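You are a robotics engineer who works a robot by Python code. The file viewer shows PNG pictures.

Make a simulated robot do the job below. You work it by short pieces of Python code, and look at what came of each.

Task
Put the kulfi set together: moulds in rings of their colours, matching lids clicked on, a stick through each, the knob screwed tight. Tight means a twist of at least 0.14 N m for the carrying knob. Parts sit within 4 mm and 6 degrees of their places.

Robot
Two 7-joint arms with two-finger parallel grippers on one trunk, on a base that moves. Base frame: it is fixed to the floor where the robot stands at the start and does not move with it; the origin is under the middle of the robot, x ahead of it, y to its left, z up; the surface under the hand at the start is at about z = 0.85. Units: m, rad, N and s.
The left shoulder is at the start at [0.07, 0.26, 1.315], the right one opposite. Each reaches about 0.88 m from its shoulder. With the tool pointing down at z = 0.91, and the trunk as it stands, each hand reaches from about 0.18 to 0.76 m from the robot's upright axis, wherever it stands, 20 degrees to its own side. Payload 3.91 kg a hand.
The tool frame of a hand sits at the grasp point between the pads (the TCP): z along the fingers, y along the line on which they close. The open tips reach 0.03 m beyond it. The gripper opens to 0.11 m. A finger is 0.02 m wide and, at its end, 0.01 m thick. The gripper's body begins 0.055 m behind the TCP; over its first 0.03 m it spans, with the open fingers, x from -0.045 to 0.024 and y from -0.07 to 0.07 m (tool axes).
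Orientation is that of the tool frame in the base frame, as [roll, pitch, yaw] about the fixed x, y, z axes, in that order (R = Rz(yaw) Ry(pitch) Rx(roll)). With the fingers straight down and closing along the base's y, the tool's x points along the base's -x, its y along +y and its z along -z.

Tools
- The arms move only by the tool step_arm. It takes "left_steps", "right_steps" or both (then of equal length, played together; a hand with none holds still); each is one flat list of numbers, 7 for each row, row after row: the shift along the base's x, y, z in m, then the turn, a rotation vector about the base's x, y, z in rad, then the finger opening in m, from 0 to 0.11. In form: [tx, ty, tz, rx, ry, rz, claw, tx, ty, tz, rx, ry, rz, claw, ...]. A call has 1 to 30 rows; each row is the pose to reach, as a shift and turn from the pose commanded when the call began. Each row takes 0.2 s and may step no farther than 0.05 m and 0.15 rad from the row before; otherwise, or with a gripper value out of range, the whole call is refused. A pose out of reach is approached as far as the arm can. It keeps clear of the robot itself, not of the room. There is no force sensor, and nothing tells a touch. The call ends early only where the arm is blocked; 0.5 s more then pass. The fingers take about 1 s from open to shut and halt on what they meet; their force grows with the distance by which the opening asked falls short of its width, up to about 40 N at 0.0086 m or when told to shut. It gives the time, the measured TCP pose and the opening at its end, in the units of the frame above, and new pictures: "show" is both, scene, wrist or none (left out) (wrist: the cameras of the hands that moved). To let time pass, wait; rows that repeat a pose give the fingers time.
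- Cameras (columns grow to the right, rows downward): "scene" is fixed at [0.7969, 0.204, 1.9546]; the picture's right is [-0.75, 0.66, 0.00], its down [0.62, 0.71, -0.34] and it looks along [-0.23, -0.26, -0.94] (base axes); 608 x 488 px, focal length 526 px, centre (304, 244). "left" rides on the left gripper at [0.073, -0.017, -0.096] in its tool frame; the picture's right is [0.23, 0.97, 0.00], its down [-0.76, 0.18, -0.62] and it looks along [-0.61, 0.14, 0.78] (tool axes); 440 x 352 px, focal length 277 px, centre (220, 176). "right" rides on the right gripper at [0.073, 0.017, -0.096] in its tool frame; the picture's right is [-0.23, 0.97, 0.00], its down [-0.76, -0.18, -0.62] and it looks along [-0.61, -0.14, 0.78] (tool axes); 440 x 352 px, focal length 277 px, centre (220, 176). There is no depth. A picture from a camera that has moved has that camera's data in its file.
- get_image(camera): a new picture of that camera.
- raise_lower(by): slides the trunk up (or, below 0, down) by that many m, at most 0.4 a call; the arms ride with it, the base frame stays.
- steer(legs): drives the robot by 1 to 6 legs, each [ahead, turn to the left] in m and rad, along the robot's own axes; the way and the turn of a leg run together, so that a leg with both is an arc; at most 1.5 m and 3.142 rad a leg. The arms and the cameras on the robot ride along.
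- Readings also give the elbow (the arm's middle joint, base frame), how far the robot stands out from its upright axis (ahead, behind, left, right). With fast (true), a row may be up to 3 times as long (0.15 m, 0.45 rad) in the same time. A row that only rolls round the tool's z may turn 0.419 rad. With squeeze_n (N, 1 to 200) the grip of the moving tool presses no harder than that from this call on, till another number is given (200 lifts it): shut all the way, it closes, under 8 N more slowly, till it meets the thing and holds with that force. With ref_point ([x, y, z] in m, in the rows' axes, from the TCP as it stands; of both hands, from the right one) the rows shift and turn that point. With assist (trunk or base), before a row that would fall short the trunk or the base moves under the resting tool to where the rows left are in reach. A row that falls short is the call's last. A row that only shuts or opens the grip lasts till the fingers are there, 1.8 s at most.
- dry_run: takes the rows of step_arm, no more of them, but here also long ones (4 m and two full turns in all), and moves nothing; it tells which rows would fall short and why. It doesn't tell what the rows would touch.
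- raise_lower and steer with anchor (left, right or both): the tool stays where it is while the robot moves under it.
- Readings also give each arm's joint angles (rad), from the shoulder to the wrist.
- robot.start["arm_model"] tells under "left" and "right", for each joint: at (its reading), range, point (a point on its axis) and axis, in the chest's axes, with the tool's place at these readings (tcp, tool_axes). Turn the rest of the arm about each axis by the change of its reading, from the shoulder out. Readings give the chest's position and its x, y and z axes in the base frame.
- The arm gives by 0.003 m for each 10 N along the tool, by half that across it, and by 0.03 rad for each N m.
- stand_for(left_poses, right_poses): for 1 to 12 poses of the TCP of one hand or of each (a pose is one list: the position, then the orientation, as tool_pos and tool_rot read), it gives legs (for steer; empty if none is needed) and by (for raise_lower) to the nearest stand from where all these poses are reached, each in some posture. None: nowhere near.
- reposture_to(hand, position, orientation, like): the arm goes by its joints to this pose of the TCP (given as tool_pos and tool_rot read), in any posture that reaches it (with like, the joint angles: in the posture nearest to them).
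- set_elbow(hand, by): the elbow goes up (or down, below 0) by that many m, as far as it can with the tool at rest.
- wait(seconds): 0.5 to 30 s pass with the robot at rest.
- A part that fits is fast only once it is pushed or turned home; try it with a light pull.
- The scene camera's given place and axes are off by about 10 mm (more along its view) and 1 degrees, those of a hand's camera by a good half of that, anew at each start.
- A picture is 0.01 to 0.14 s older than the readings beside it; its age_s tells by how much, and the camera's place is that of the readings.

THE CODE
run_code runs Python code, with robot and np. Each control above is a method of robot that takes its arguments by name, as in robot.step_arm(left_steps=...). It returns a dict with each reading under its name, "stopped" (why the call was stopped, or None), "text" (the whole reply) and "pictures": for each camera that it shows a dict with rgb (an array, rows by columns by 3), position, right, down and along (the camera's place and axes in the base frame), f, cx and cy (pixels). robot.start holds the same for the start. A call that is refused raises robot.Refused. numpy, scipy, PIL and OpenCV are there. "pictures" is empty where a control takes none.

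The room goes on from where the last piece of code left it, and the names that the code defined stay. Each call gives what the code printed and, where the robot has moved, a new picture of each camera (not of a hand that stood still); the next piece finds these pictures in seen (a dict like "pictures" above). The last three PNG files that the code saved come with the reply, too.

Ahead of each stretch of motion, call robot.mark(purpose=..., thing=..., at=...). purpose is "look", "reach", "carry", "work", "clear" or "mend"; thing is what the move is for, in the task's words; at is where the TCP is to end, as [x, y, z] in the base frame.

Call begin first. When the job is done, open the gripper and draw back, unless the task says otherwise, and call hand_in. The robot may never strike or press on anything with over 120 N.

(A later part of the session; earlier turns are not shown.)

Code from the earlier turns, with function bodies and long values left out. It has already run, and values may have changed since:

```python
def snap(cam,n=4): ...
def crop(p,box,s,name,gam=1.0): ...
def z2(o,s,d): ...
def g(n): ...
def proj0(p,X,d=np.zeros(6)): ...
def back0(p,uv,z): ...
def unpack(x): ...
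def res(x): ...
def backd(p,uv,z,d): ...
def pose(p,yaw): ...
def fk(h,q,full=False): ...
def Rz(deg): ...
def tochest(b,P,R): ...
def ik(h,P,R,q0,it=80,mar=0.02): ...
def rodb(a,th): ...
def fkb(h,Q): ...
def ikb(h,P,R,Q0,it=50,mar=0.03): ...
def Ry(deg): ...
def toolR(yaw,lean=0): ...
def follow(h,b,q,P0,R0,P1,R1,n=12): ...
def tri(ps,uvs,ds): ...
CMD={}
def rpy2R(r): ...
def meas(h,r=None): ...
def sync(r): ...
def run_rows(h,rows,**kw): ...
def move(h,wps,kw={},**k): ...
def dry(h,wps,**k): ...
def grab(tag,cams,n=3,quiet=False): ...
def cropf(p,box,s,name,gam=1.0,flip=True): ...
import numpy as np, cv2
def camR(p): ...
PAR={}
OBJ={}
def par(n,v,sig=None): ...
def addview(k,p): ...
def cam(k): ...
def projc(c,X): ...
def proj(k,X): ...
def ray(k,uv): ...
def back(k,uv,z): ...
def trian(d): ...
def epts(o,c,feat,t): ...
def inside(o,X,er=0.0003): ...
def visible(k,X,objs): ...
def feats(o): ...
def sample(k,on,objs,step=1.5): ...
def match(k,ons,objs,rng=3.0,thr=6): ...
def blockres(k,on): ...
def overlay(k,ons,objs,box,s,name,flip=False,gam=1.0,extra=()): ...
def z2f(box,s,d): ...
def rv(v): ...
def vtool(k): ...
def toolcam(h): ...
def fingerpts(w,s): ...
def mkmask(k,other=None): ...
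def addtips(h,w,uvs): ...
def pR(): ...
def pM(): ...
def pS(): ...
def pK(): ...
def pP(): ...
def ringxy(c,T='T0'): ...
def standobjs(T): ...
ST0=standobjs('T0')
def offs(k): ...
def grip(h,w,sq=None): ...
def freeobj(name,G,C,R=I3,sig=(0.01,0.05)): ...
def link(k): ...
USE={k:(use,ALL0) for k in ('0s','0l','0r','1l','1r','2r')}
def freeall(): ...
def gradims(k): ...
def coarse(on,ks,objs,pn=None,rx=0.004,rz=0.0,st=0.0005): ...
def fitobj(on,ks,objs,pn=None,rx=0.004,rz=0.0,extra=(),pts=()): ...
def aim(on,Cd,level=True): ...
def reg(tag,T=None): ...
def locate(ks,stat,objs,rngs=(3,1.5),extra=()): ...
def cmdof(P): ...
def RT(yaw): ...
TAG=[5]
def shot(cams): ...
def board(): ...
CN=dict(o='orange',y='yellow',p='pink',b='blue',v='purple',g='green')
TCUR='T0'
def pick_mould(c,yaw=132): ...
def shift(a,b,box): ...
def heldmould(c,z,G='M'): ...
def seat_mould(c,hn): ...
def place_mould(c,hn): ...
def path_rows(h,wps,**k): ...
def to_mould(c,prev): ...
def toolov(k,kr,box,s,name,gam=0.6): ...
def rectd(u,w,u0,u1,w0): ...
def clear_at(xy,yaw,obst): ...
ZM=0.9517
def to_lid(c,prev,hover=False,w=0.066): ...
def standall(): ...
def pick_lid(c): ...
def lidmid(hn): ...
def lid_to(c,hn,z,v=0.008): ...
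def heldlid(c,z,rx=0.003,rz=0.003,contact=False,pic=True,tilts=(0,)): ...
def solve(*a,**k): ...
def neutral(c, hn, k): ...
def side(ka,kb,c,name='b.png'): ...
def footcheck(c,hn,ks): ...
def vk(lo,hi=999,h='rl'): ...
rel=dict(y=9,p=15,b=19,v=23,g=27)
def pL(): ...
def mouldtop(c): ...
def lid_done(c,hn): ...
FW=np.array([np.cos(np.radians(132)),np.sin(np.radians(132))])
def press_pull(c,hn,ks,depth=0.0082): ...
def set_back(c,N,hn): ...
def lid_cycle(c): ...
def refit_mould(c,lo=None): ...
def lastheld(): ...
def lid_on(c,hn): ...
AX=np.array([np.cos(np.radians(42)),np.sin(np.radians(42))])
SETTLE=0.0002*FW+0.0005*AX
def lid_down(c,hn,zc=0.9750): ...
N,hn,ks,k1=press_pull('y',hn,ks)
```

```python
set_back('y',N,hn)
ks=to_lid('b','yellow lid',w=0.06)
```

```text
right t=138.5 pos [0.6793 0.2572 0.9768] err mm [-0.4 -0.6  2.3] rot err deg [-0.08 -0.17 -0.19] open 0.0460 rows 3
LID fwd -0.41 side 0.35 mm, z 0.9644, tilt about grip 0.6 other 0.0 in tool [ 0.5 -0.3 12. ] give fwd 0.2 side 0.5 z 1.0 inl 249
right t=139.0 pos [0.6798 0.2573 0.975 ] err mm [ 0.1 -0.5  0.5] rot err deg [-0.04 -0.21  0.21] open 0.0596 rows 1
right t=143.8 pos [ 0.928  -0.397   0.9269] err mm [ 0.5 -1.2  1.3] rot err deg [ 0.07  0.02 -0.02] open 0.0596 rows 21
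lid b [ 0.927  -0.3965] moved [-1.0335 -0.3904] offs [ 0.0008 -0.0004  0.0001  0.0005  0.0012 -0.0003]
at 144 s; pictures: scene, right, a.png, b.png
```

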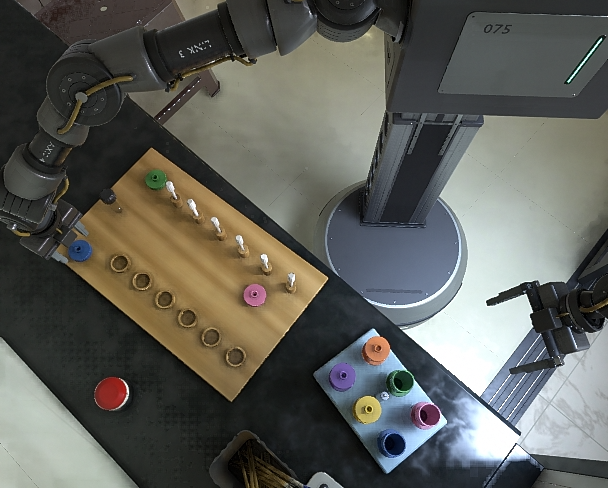

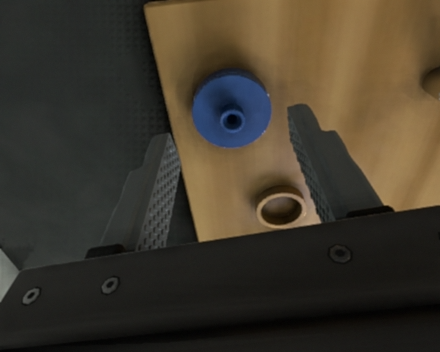

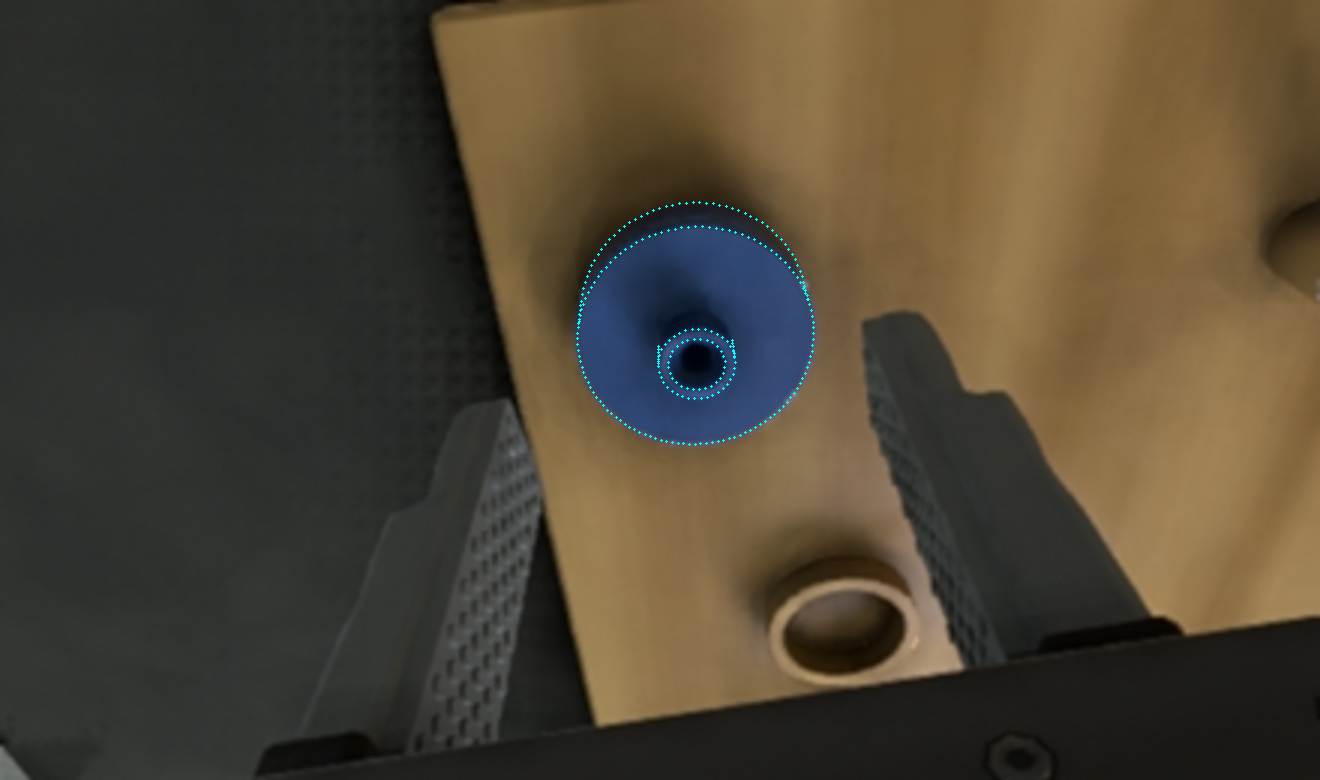

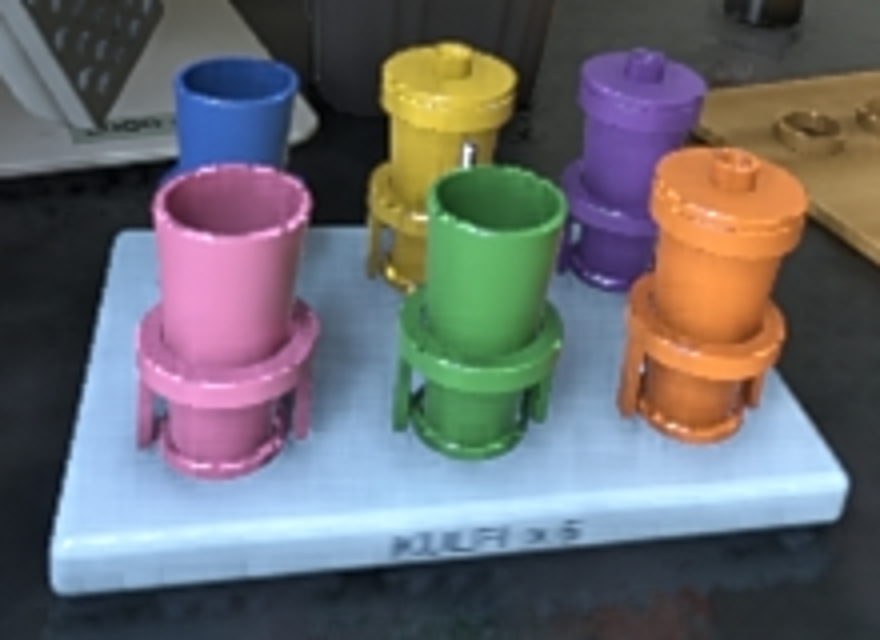

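```python
hn,ks=lid_cycle('b')
```

```text
mould b [-0.04  0.43 -0.01  1.53  2.97] [0.03 0.05 0.04 1.37 1.31] 29
right t=144.8 pos [ 0.9271 -0.3961  0.8926] err mm [0.8 0.1 1.6] rot err deg [ 0.03  0.13 -0.14] open 0.0558 rows 3
right t=146.1 pos [ 0.9264 -0.3981  0.8935] err mm [ 0.1 -1.9  2.5] rot err deg [ 0.07  0.02 -0.14] open 0.0468 rows 1
right t=151.2 pos [0.6859 0.3336 0.995 ] err mm [1.2 0.4 1.4] rot err deg [ 0.18  0.14 -0.14] open 0.0468 rows 23
LID fwd 0.38 side 1.69 mm, z 0.9825, tilt about grip 0.5 other -0.4 in tool [ 0.1 -0.2 11.7] give fwd 0.3 side 1.3 z -0.3 inl 251
right t=152.2 pos [0.6851 0.3319 0.9875] err mm [ 1.  -0.6  1.4] rot err deg [ 0.17 -0.1  -0.31] open 0.0468 rows 2
LID fwd 0.06 side 0.35 mm, z 0.9748, tilt about grip 0.6 other -0.3 in tool [ 0.1 -0.2 11.6] give fwd 0.1 side 0.9 z -0.6 inl 247
left over [-0.1921  0.0769]
right t=153.3 pos [0.6835 0.3319 0.9779] err mm [-0.4 -0.7  2.6] rot err deg [ 0.17 -0.1  -0.31] open 0.0468 rows 4
LID fwd 0.47 side -0.12 mm, z 0.9652, tilt about grip 0.8 other -0.3 in tool [ 0.1 -0.2 11.5] give fwd 0.3 side 0.5 z 0.6 inl 242
at 153 s; pictures: scene, right, a.png, b.png
```

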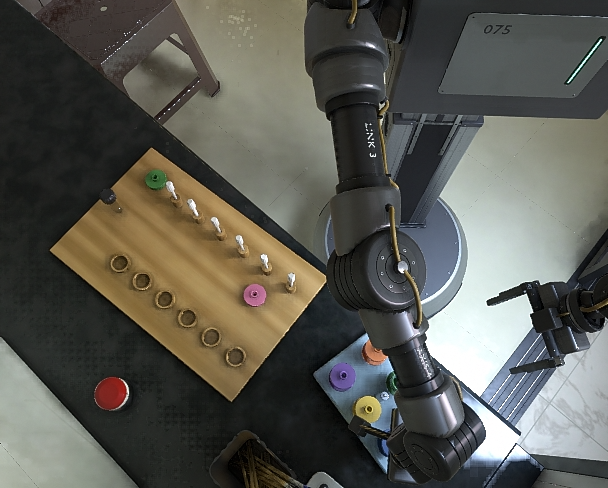

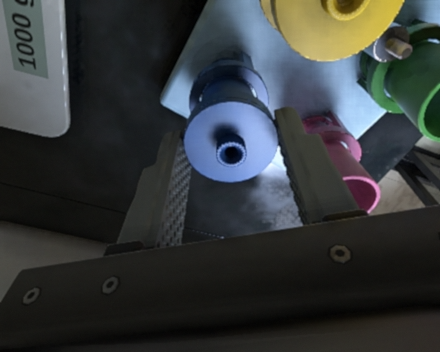

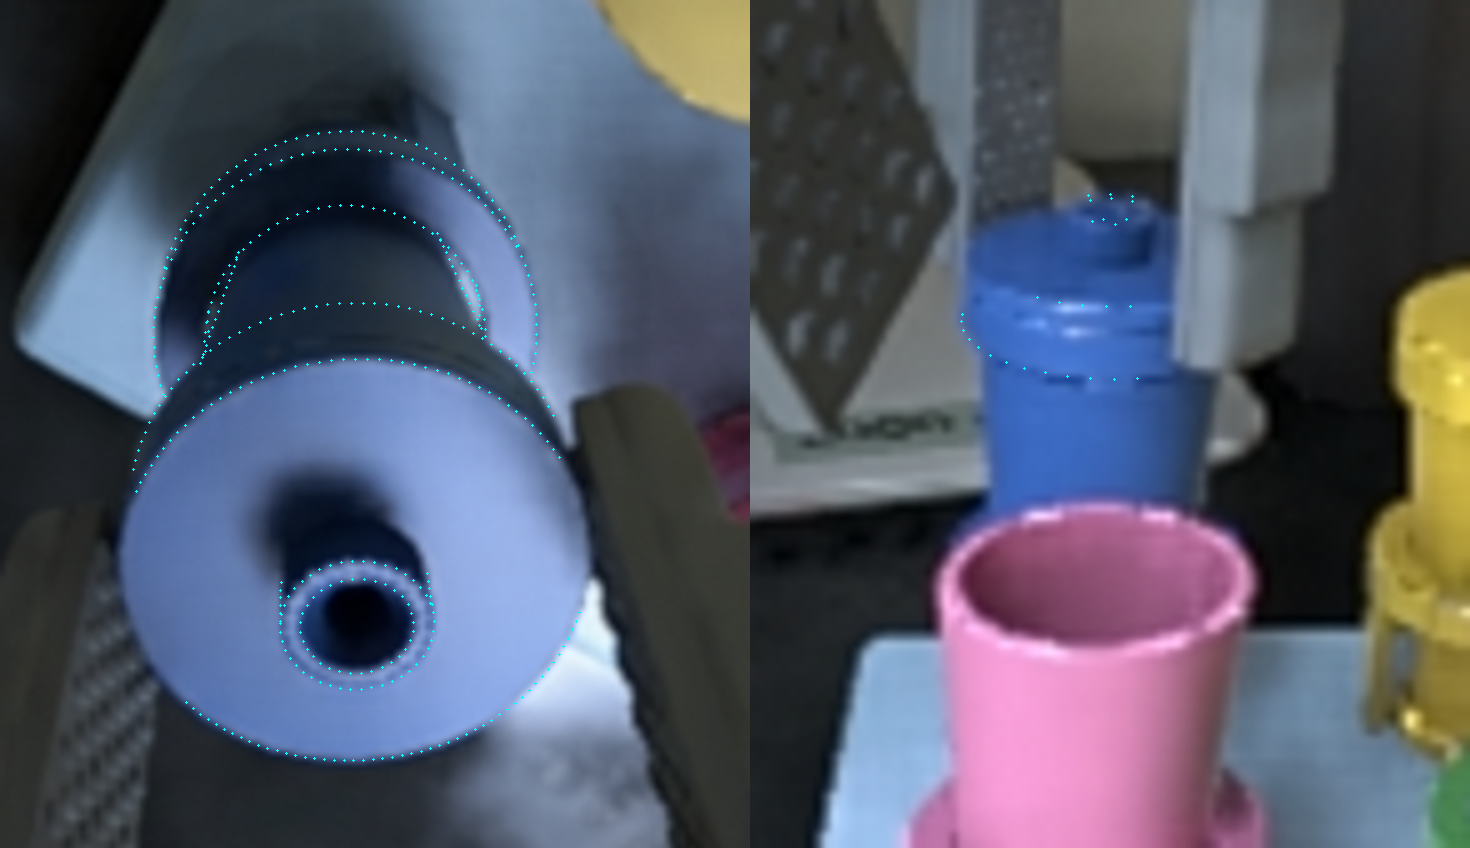

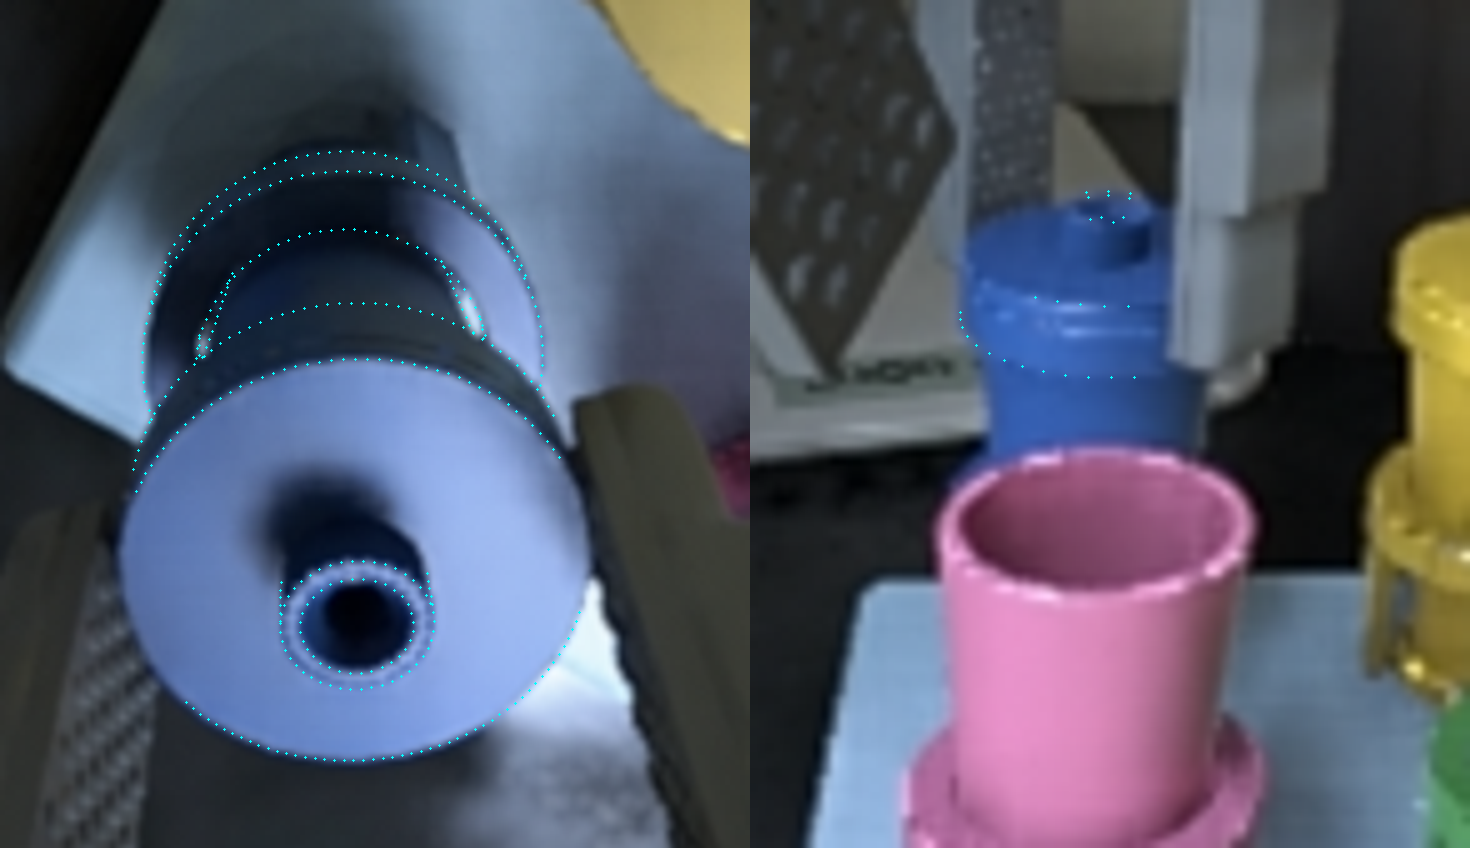

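```python
def press_pull(c,hn,ks,depth=0.0082,lift=0.0065):
    C,R=OBJ[hn]['pose'](); o_=offs(ks[0])-PAR['OFF']; p=CMD['right'][0]
    N=np.r_[p[:2]+0.5*(ringxy(c,TCUR)-lidmid(hn)[:2]),p[2]+o_[2]+0.9642-C[2]]
    robot.mark(purpose='work',thing=CN[c]+' lid (press home)',at=N.tolist())
    move('right',[(N-[0,0,depth],None,None)],vmax=0.003)
    h1,k1=heldlid(c,0.964,contact=True,rx=0.002,rz=0.002,pic=False)
    C,R=OBJ[h1]['pose'](); assert C[2]<0.9652 and np.linalg.norm(PAR['o'+h1][3:])<0.04
    N[2]=CMD['right'][0][2]+(offs(k1[0])-PAR['OFF'])[2]+0.9642-C[2]
    robot.mark(purpose='work',thing=CN[c]+' lid (light pull)',at=(N+[0,0,lift]).tolist())
    move('right',[(N+[0,0,lift],None,None)],vmax=0.005)
    h2,k2=heldlid(c,0.9642+lift,contact=True,rx=0.002,rz=0.003)
    side(k1[1],k2[1],c); footcheck(c,h2,k2)
    return N,h2,k2,k1
N,hn,ks,k1=press_pull('b',hn,ks,lift=0.013)
```

```text
right t=154.1 pos [0.6848 0.3333 0.9766] err mm [0.7 0.8 9.9] rot err deg [ 0.21 -0.14 -0.31] open 0.0468 rows 3
LID fwd 0.51 side 0.17 mm, z 0.9638, tilt about grip 0.8 other -0.4 in tool [ 0.  -0.2 11.7] give fwd 0.5 side 0.6 z 8.0 inl 236
right t=155.3 pos [0.6843 0.3317 0.9892] err mm [ 0.2 -0.8  1.2] rot err deg [ 0.14  0.02 -0.19] open 0.0468 rows 5
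LID fwd 0.44 side -0.11 mm, z 0.9765, tilt about grip 0.7 other -0.3 in tool [ 0.1 -0.2 11.6] give fwd 0.5 side 0.4 z -0.9 inl 247
mould top err [-0.46  0.28] foot err [-0.37  0.62] sd tilt mm [0.53 0.63]
at 155 s; pictures: scene, right, a.png, b.png
```

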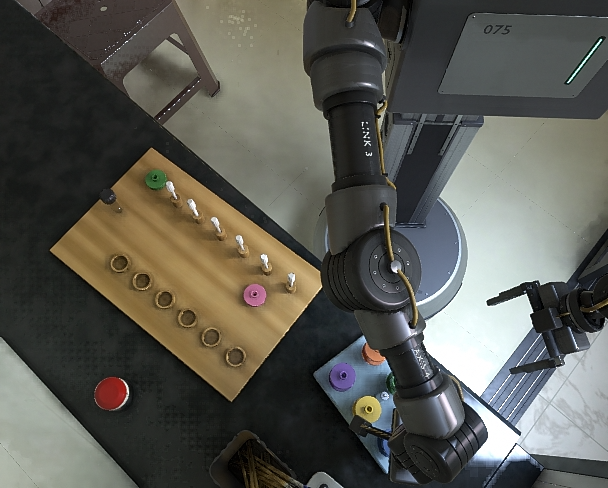

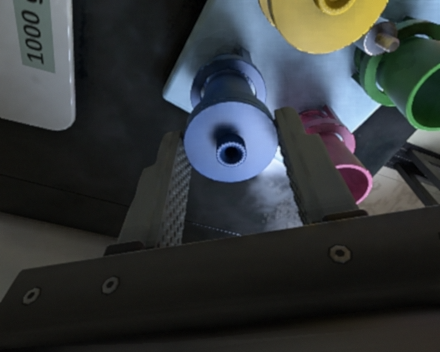

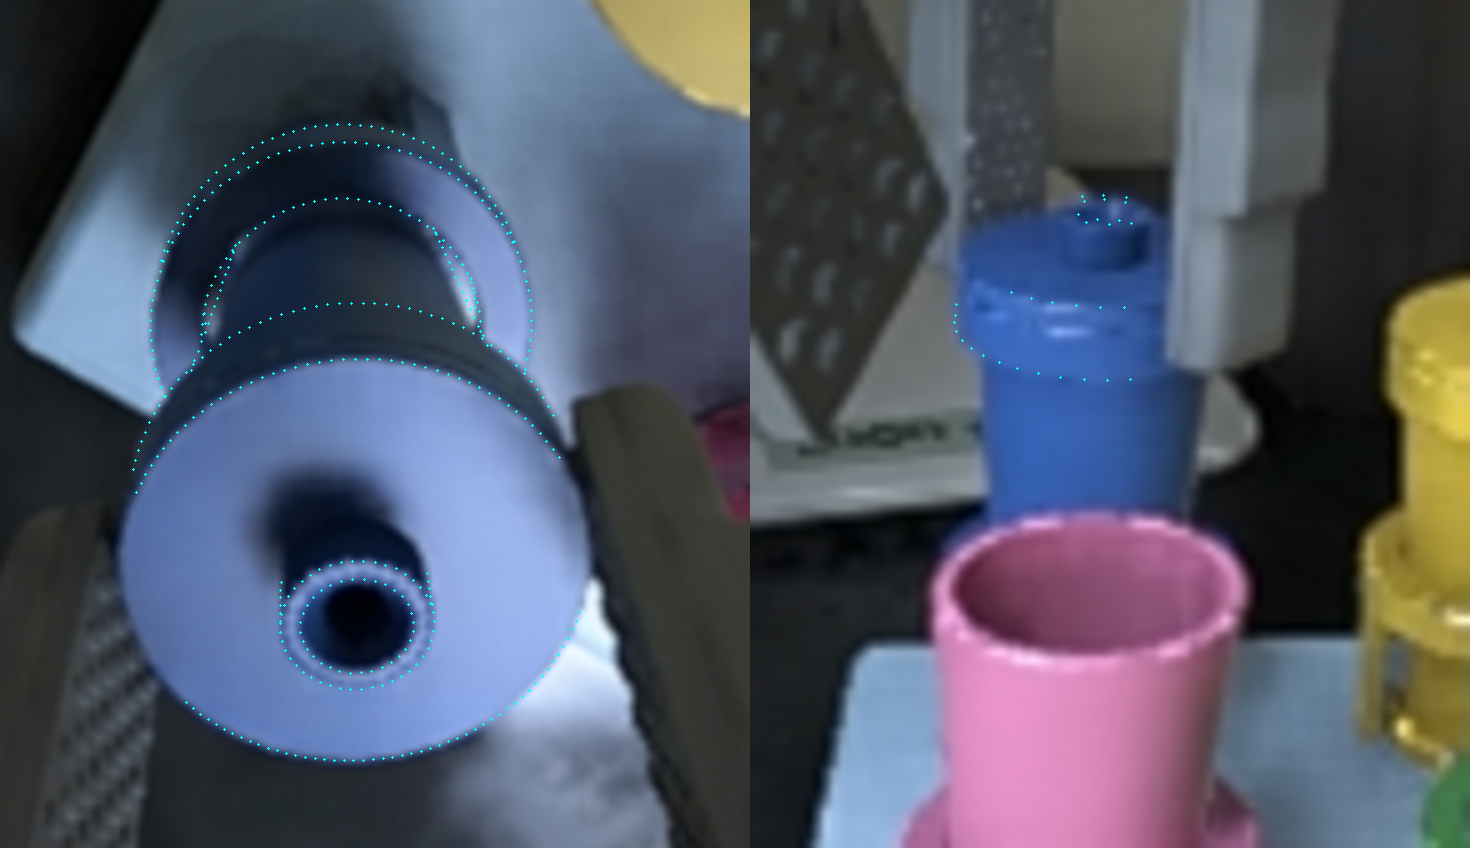

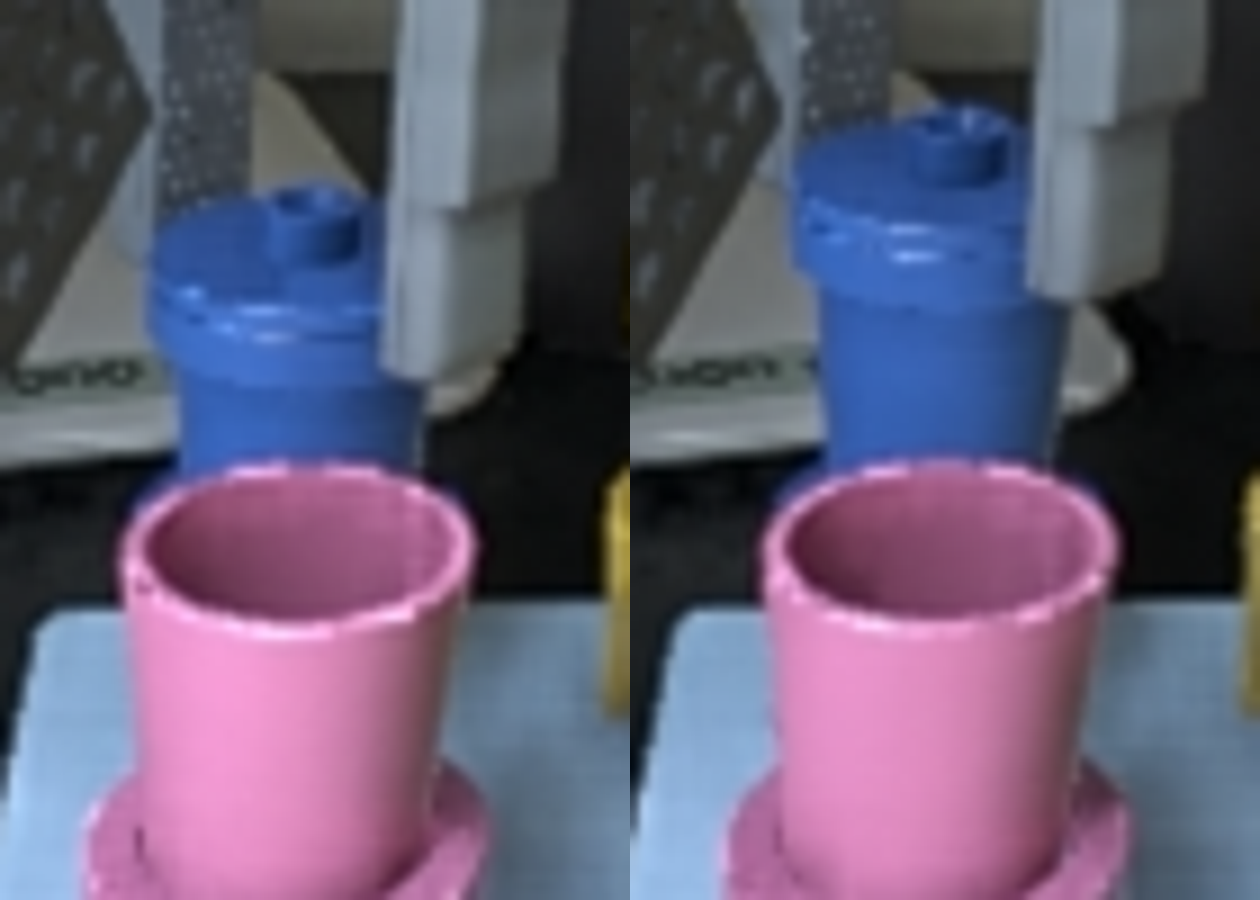

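```python
set_back('b',N,hn)
ks=to_lid('g','blue lid',w=0.06)
```

```text
right t=156.5 pos [0.6841 0.332  0.9764] err mm [-0.2 -0.3  2.1] rot err deg [ 0.05  0.12 -0.19] open 0.0468 rows 5
LID fwd 0.06 side -0.43 mm, z 0.9641, tilt about grip 0.6 other -0.2 in tool [ 0.1 -0.2 11.6] give fwd 0.4 side 0.1 z 0.5 inl 246
right t=157.1 pos [0.6845 0.3331 0.9756] err mm [0.2 0.8 1.3] rot err deg [ 0.05  0.12 -0.19] open 0.0608 rows 1
right t=162.2 pos [ 0.6985 -0.4304  0.927 ] err mm [-0.5 -0.7  1.4] rot err deg [0.2  0.01 0.13] open 0.0608 rows 23
lid g [ 0.6999 -0.4305] moved [ 0.3672 -0.3645] offs [ 0.0005 -0.0002  0.0003  0.0025 -0.0008  0.0012]
at 162 s; pictures: scene, right, a.png, b.png
```

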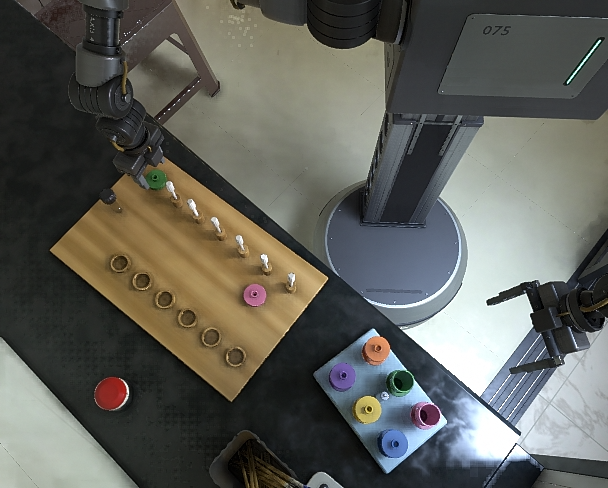

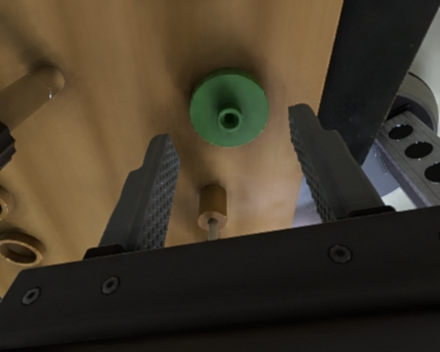

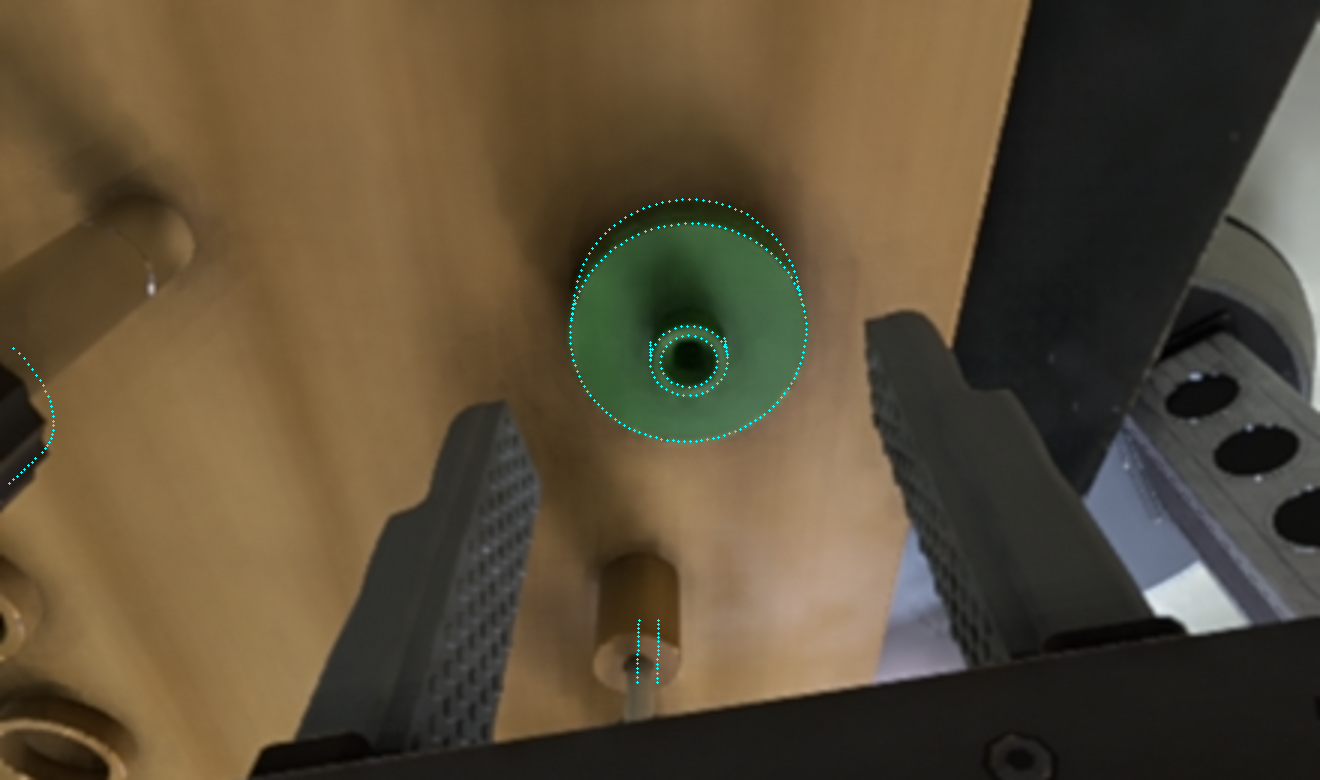

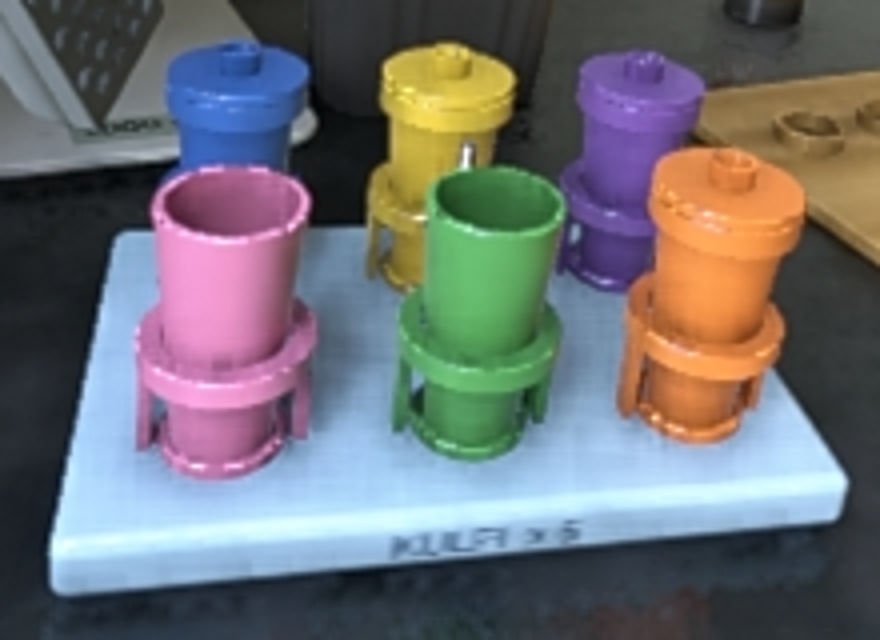

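```python
hn,ks=lid_cycle('g')
```

```text
mould g [-0.7   0.02 -0.08 -0.35 -0.33] [0.03 0.03 0.04 1.05 1.46] 29
right t=163.7 pos [ 0.699  -0.431   0.8916] err mm [-0.4 -0.8  0.7] rot err deg [-0.09 -0.05 -0.27] open 0.0556 rows 3
right t=164.7 pos [ 0.6987 -0.4311  0.8915] err mm [-0.7 -0.9  0.6] rot err deg [-0.09 -0.05 -0.27] open 0.0461 rows 1
right t=169.6 pos [0.595  0.2638 0.9939] err mm [-0.9  0.2  0.3] rot err deg [-0.11  0.04  0.15] open 0.0461 rows 22
LID fwd 0.86 side -0.02 mm, z 0.9827, tilt about grip 0.5 other 0.4 in tool [-0.2 -0.3 11.4] give fwd 0.5 side -0.2 z -0.4 inl 287
right t=170.3 pos [0.594  0.2631 0.989 ] err mm [-1.4  0.3  3.1] rot err deg [ 0.01  0.08 -0.08] open 0.0461 rows 2
LID fwd 0.95 side -0.70 mm, z 0.9763, tilt about grip 0.5 other 0.3 in tool [-0.1 -0.3 11.2] give fwd 1.0 side 0.1 z 0.7 inl 275
left over [ 0.5178 -0.295 ]
right t=171.4 pos [0.595  0.2629 0.9759] err mm [-0.8  0.3  2.3] rot err deg [ 0.01  0.08 -0.08] open 0.0461 rows 4
LID fwd 0.05 side -0.69 mm, z 0.9647, tilt about grip 0.7 other 0.2 in tool [-0.  -0.3 11.1] give fwd 0.5 side -0.1 z 1.2 inl 270
at 171 s; pictures: scene, right, a.png, b.png
```

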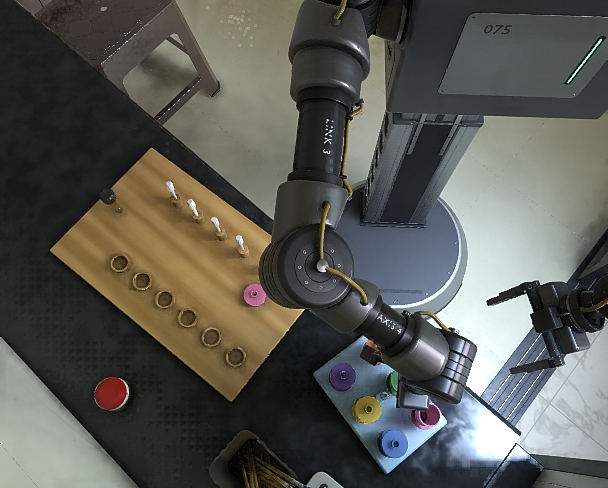

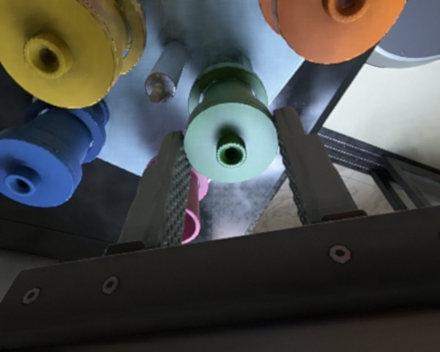

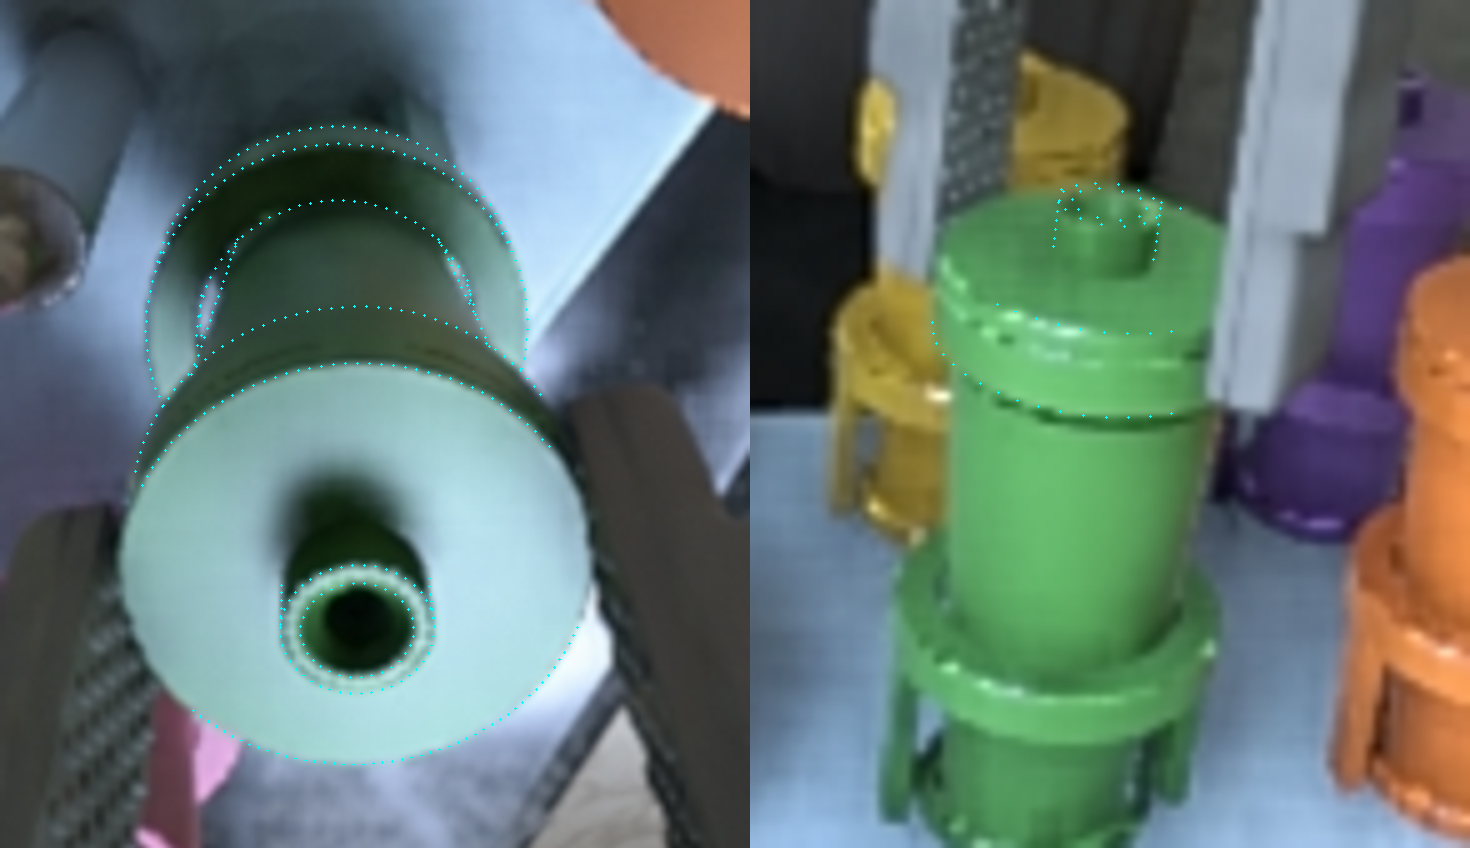

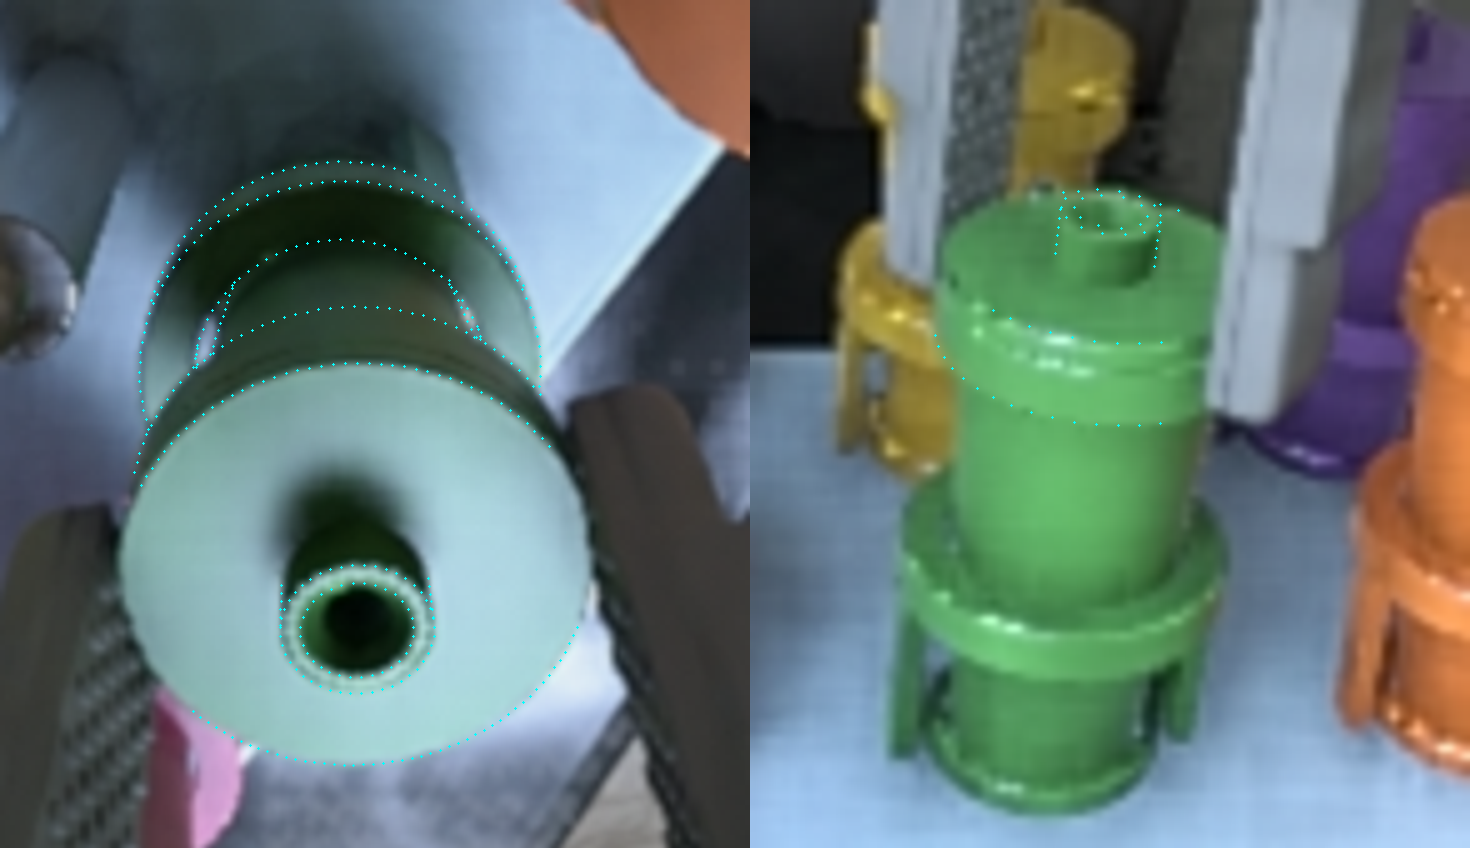

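```python
N,hn,ks,k1=press_pull('g',hn,ks)
```

```text
right t=172.3 pos [0.5962 0.2617 0.9754] err mm [ 0.1 -1.1  9.2] rot err deg [ 0.13 -0.06 -0.02] open 0.0461 rows 3
LID fwd 0.61 side -0.45 mm, z 0.9638, tilt about grip 0.4 other 0.2 in tool [-0.2 -0.3 11.1] give fwd 1.0 side -0.3 z 7.8 inl 269
right t=173.2 pos [0.5947 0.2637 0.9825] err mm [-1.4  0.9  1.6] rot err deg [-0.07  0.08 -0.02] open 0.0461 rows 3
LID fwd 0.78 side -0.02 mm, z 0.9708, tilt about grip 0.3 other 0.4 in tool [-0.3 -0.3 11.1] give fwd 1.2 side 0.2 z 0.0 inl 282
mould top err [-0.46  0.6 ] foot err [-0.91  0.49] sd tilt mm [0.51 0.59]
at 173 s; pictures: scene, right, a.png, b.png
```

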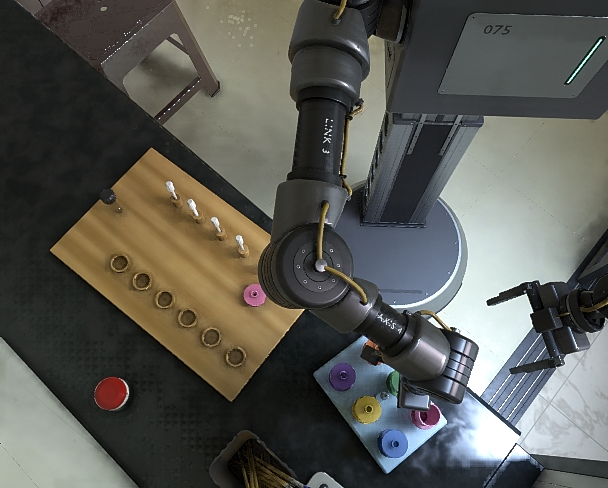

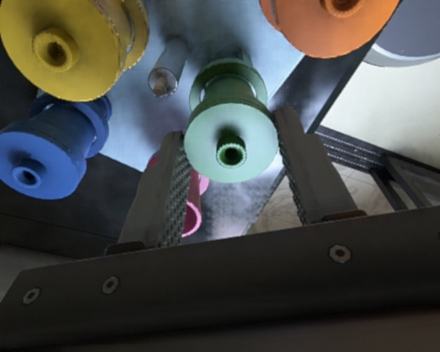

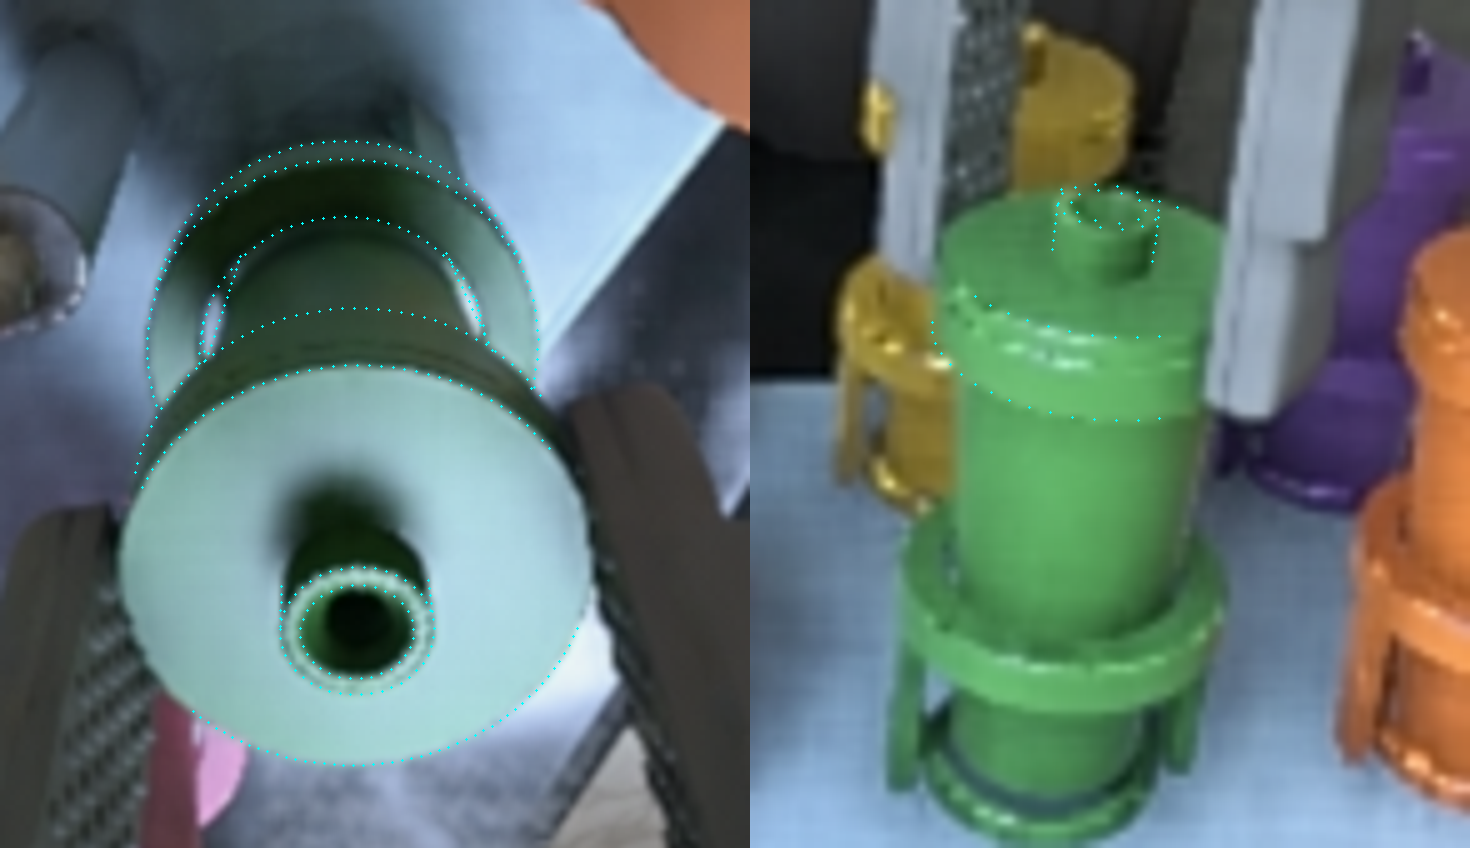

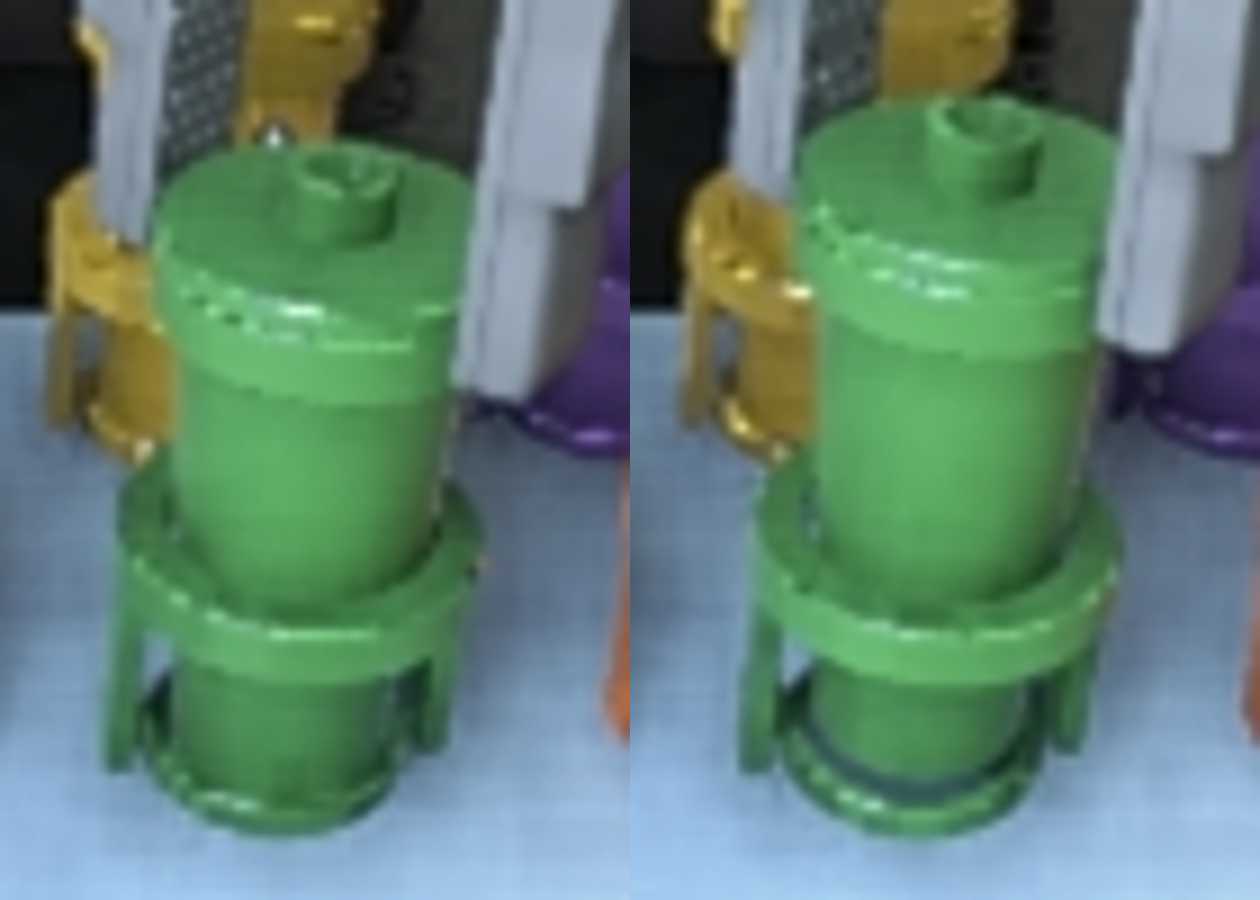

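```python
set_back('g',N,hn)
p=CMD['right'][0]; tgt=cmdof(np.r_[PAR['pLp'],0.8915])
r=dry('right',[(np.r_[p[:2],1.025],None,None),(np.r_[tgt[:2],1.025],RT(22),None),(tgt,None,None)],blend=0.025)
if 'every row is in reach' in r['text']: ks=to_lid('p','green lid',w=0.06)
```

```text
right t=174.0 pos [0.5971 0.2627 0.9763] err mm [0.7 0.1 2.6] rot err deg [-0.07  0.08 -0.02] open 0.0461 rows 3
LID fwd -0.50 side 0.44 mm, z 0.9643, tilt about grip 0.2 other 0.4 in tool [-0.2 -0.3 11. ] give fwd 0.3 side 0.7 z 0.7 inl 281
21 rows; every row is in reach
right t=174.8 pos [0.5966 0.2622 0.9752] err mm [ 0.2 -0.4  1.5] rot err deg [-0.07  0.08 -0.02] open 0.0600 rows 1
right t=179.3 pos [ 0.6973 -0.0671  0.9263] err mm [ 0.9 -0.2  0.7] rot err deg [ 0.05 -0.02  0.2 ] open 0.0600 rows 20
lid p [ 0.6953 -0.0673] moved [-1.5569 -0.0404] offs [ 0.0006 -0.0002 -0.0002 -0.0011 -0.0003  0.0008]
at 179 s; pictures: scene, right, a.png, b.png
```

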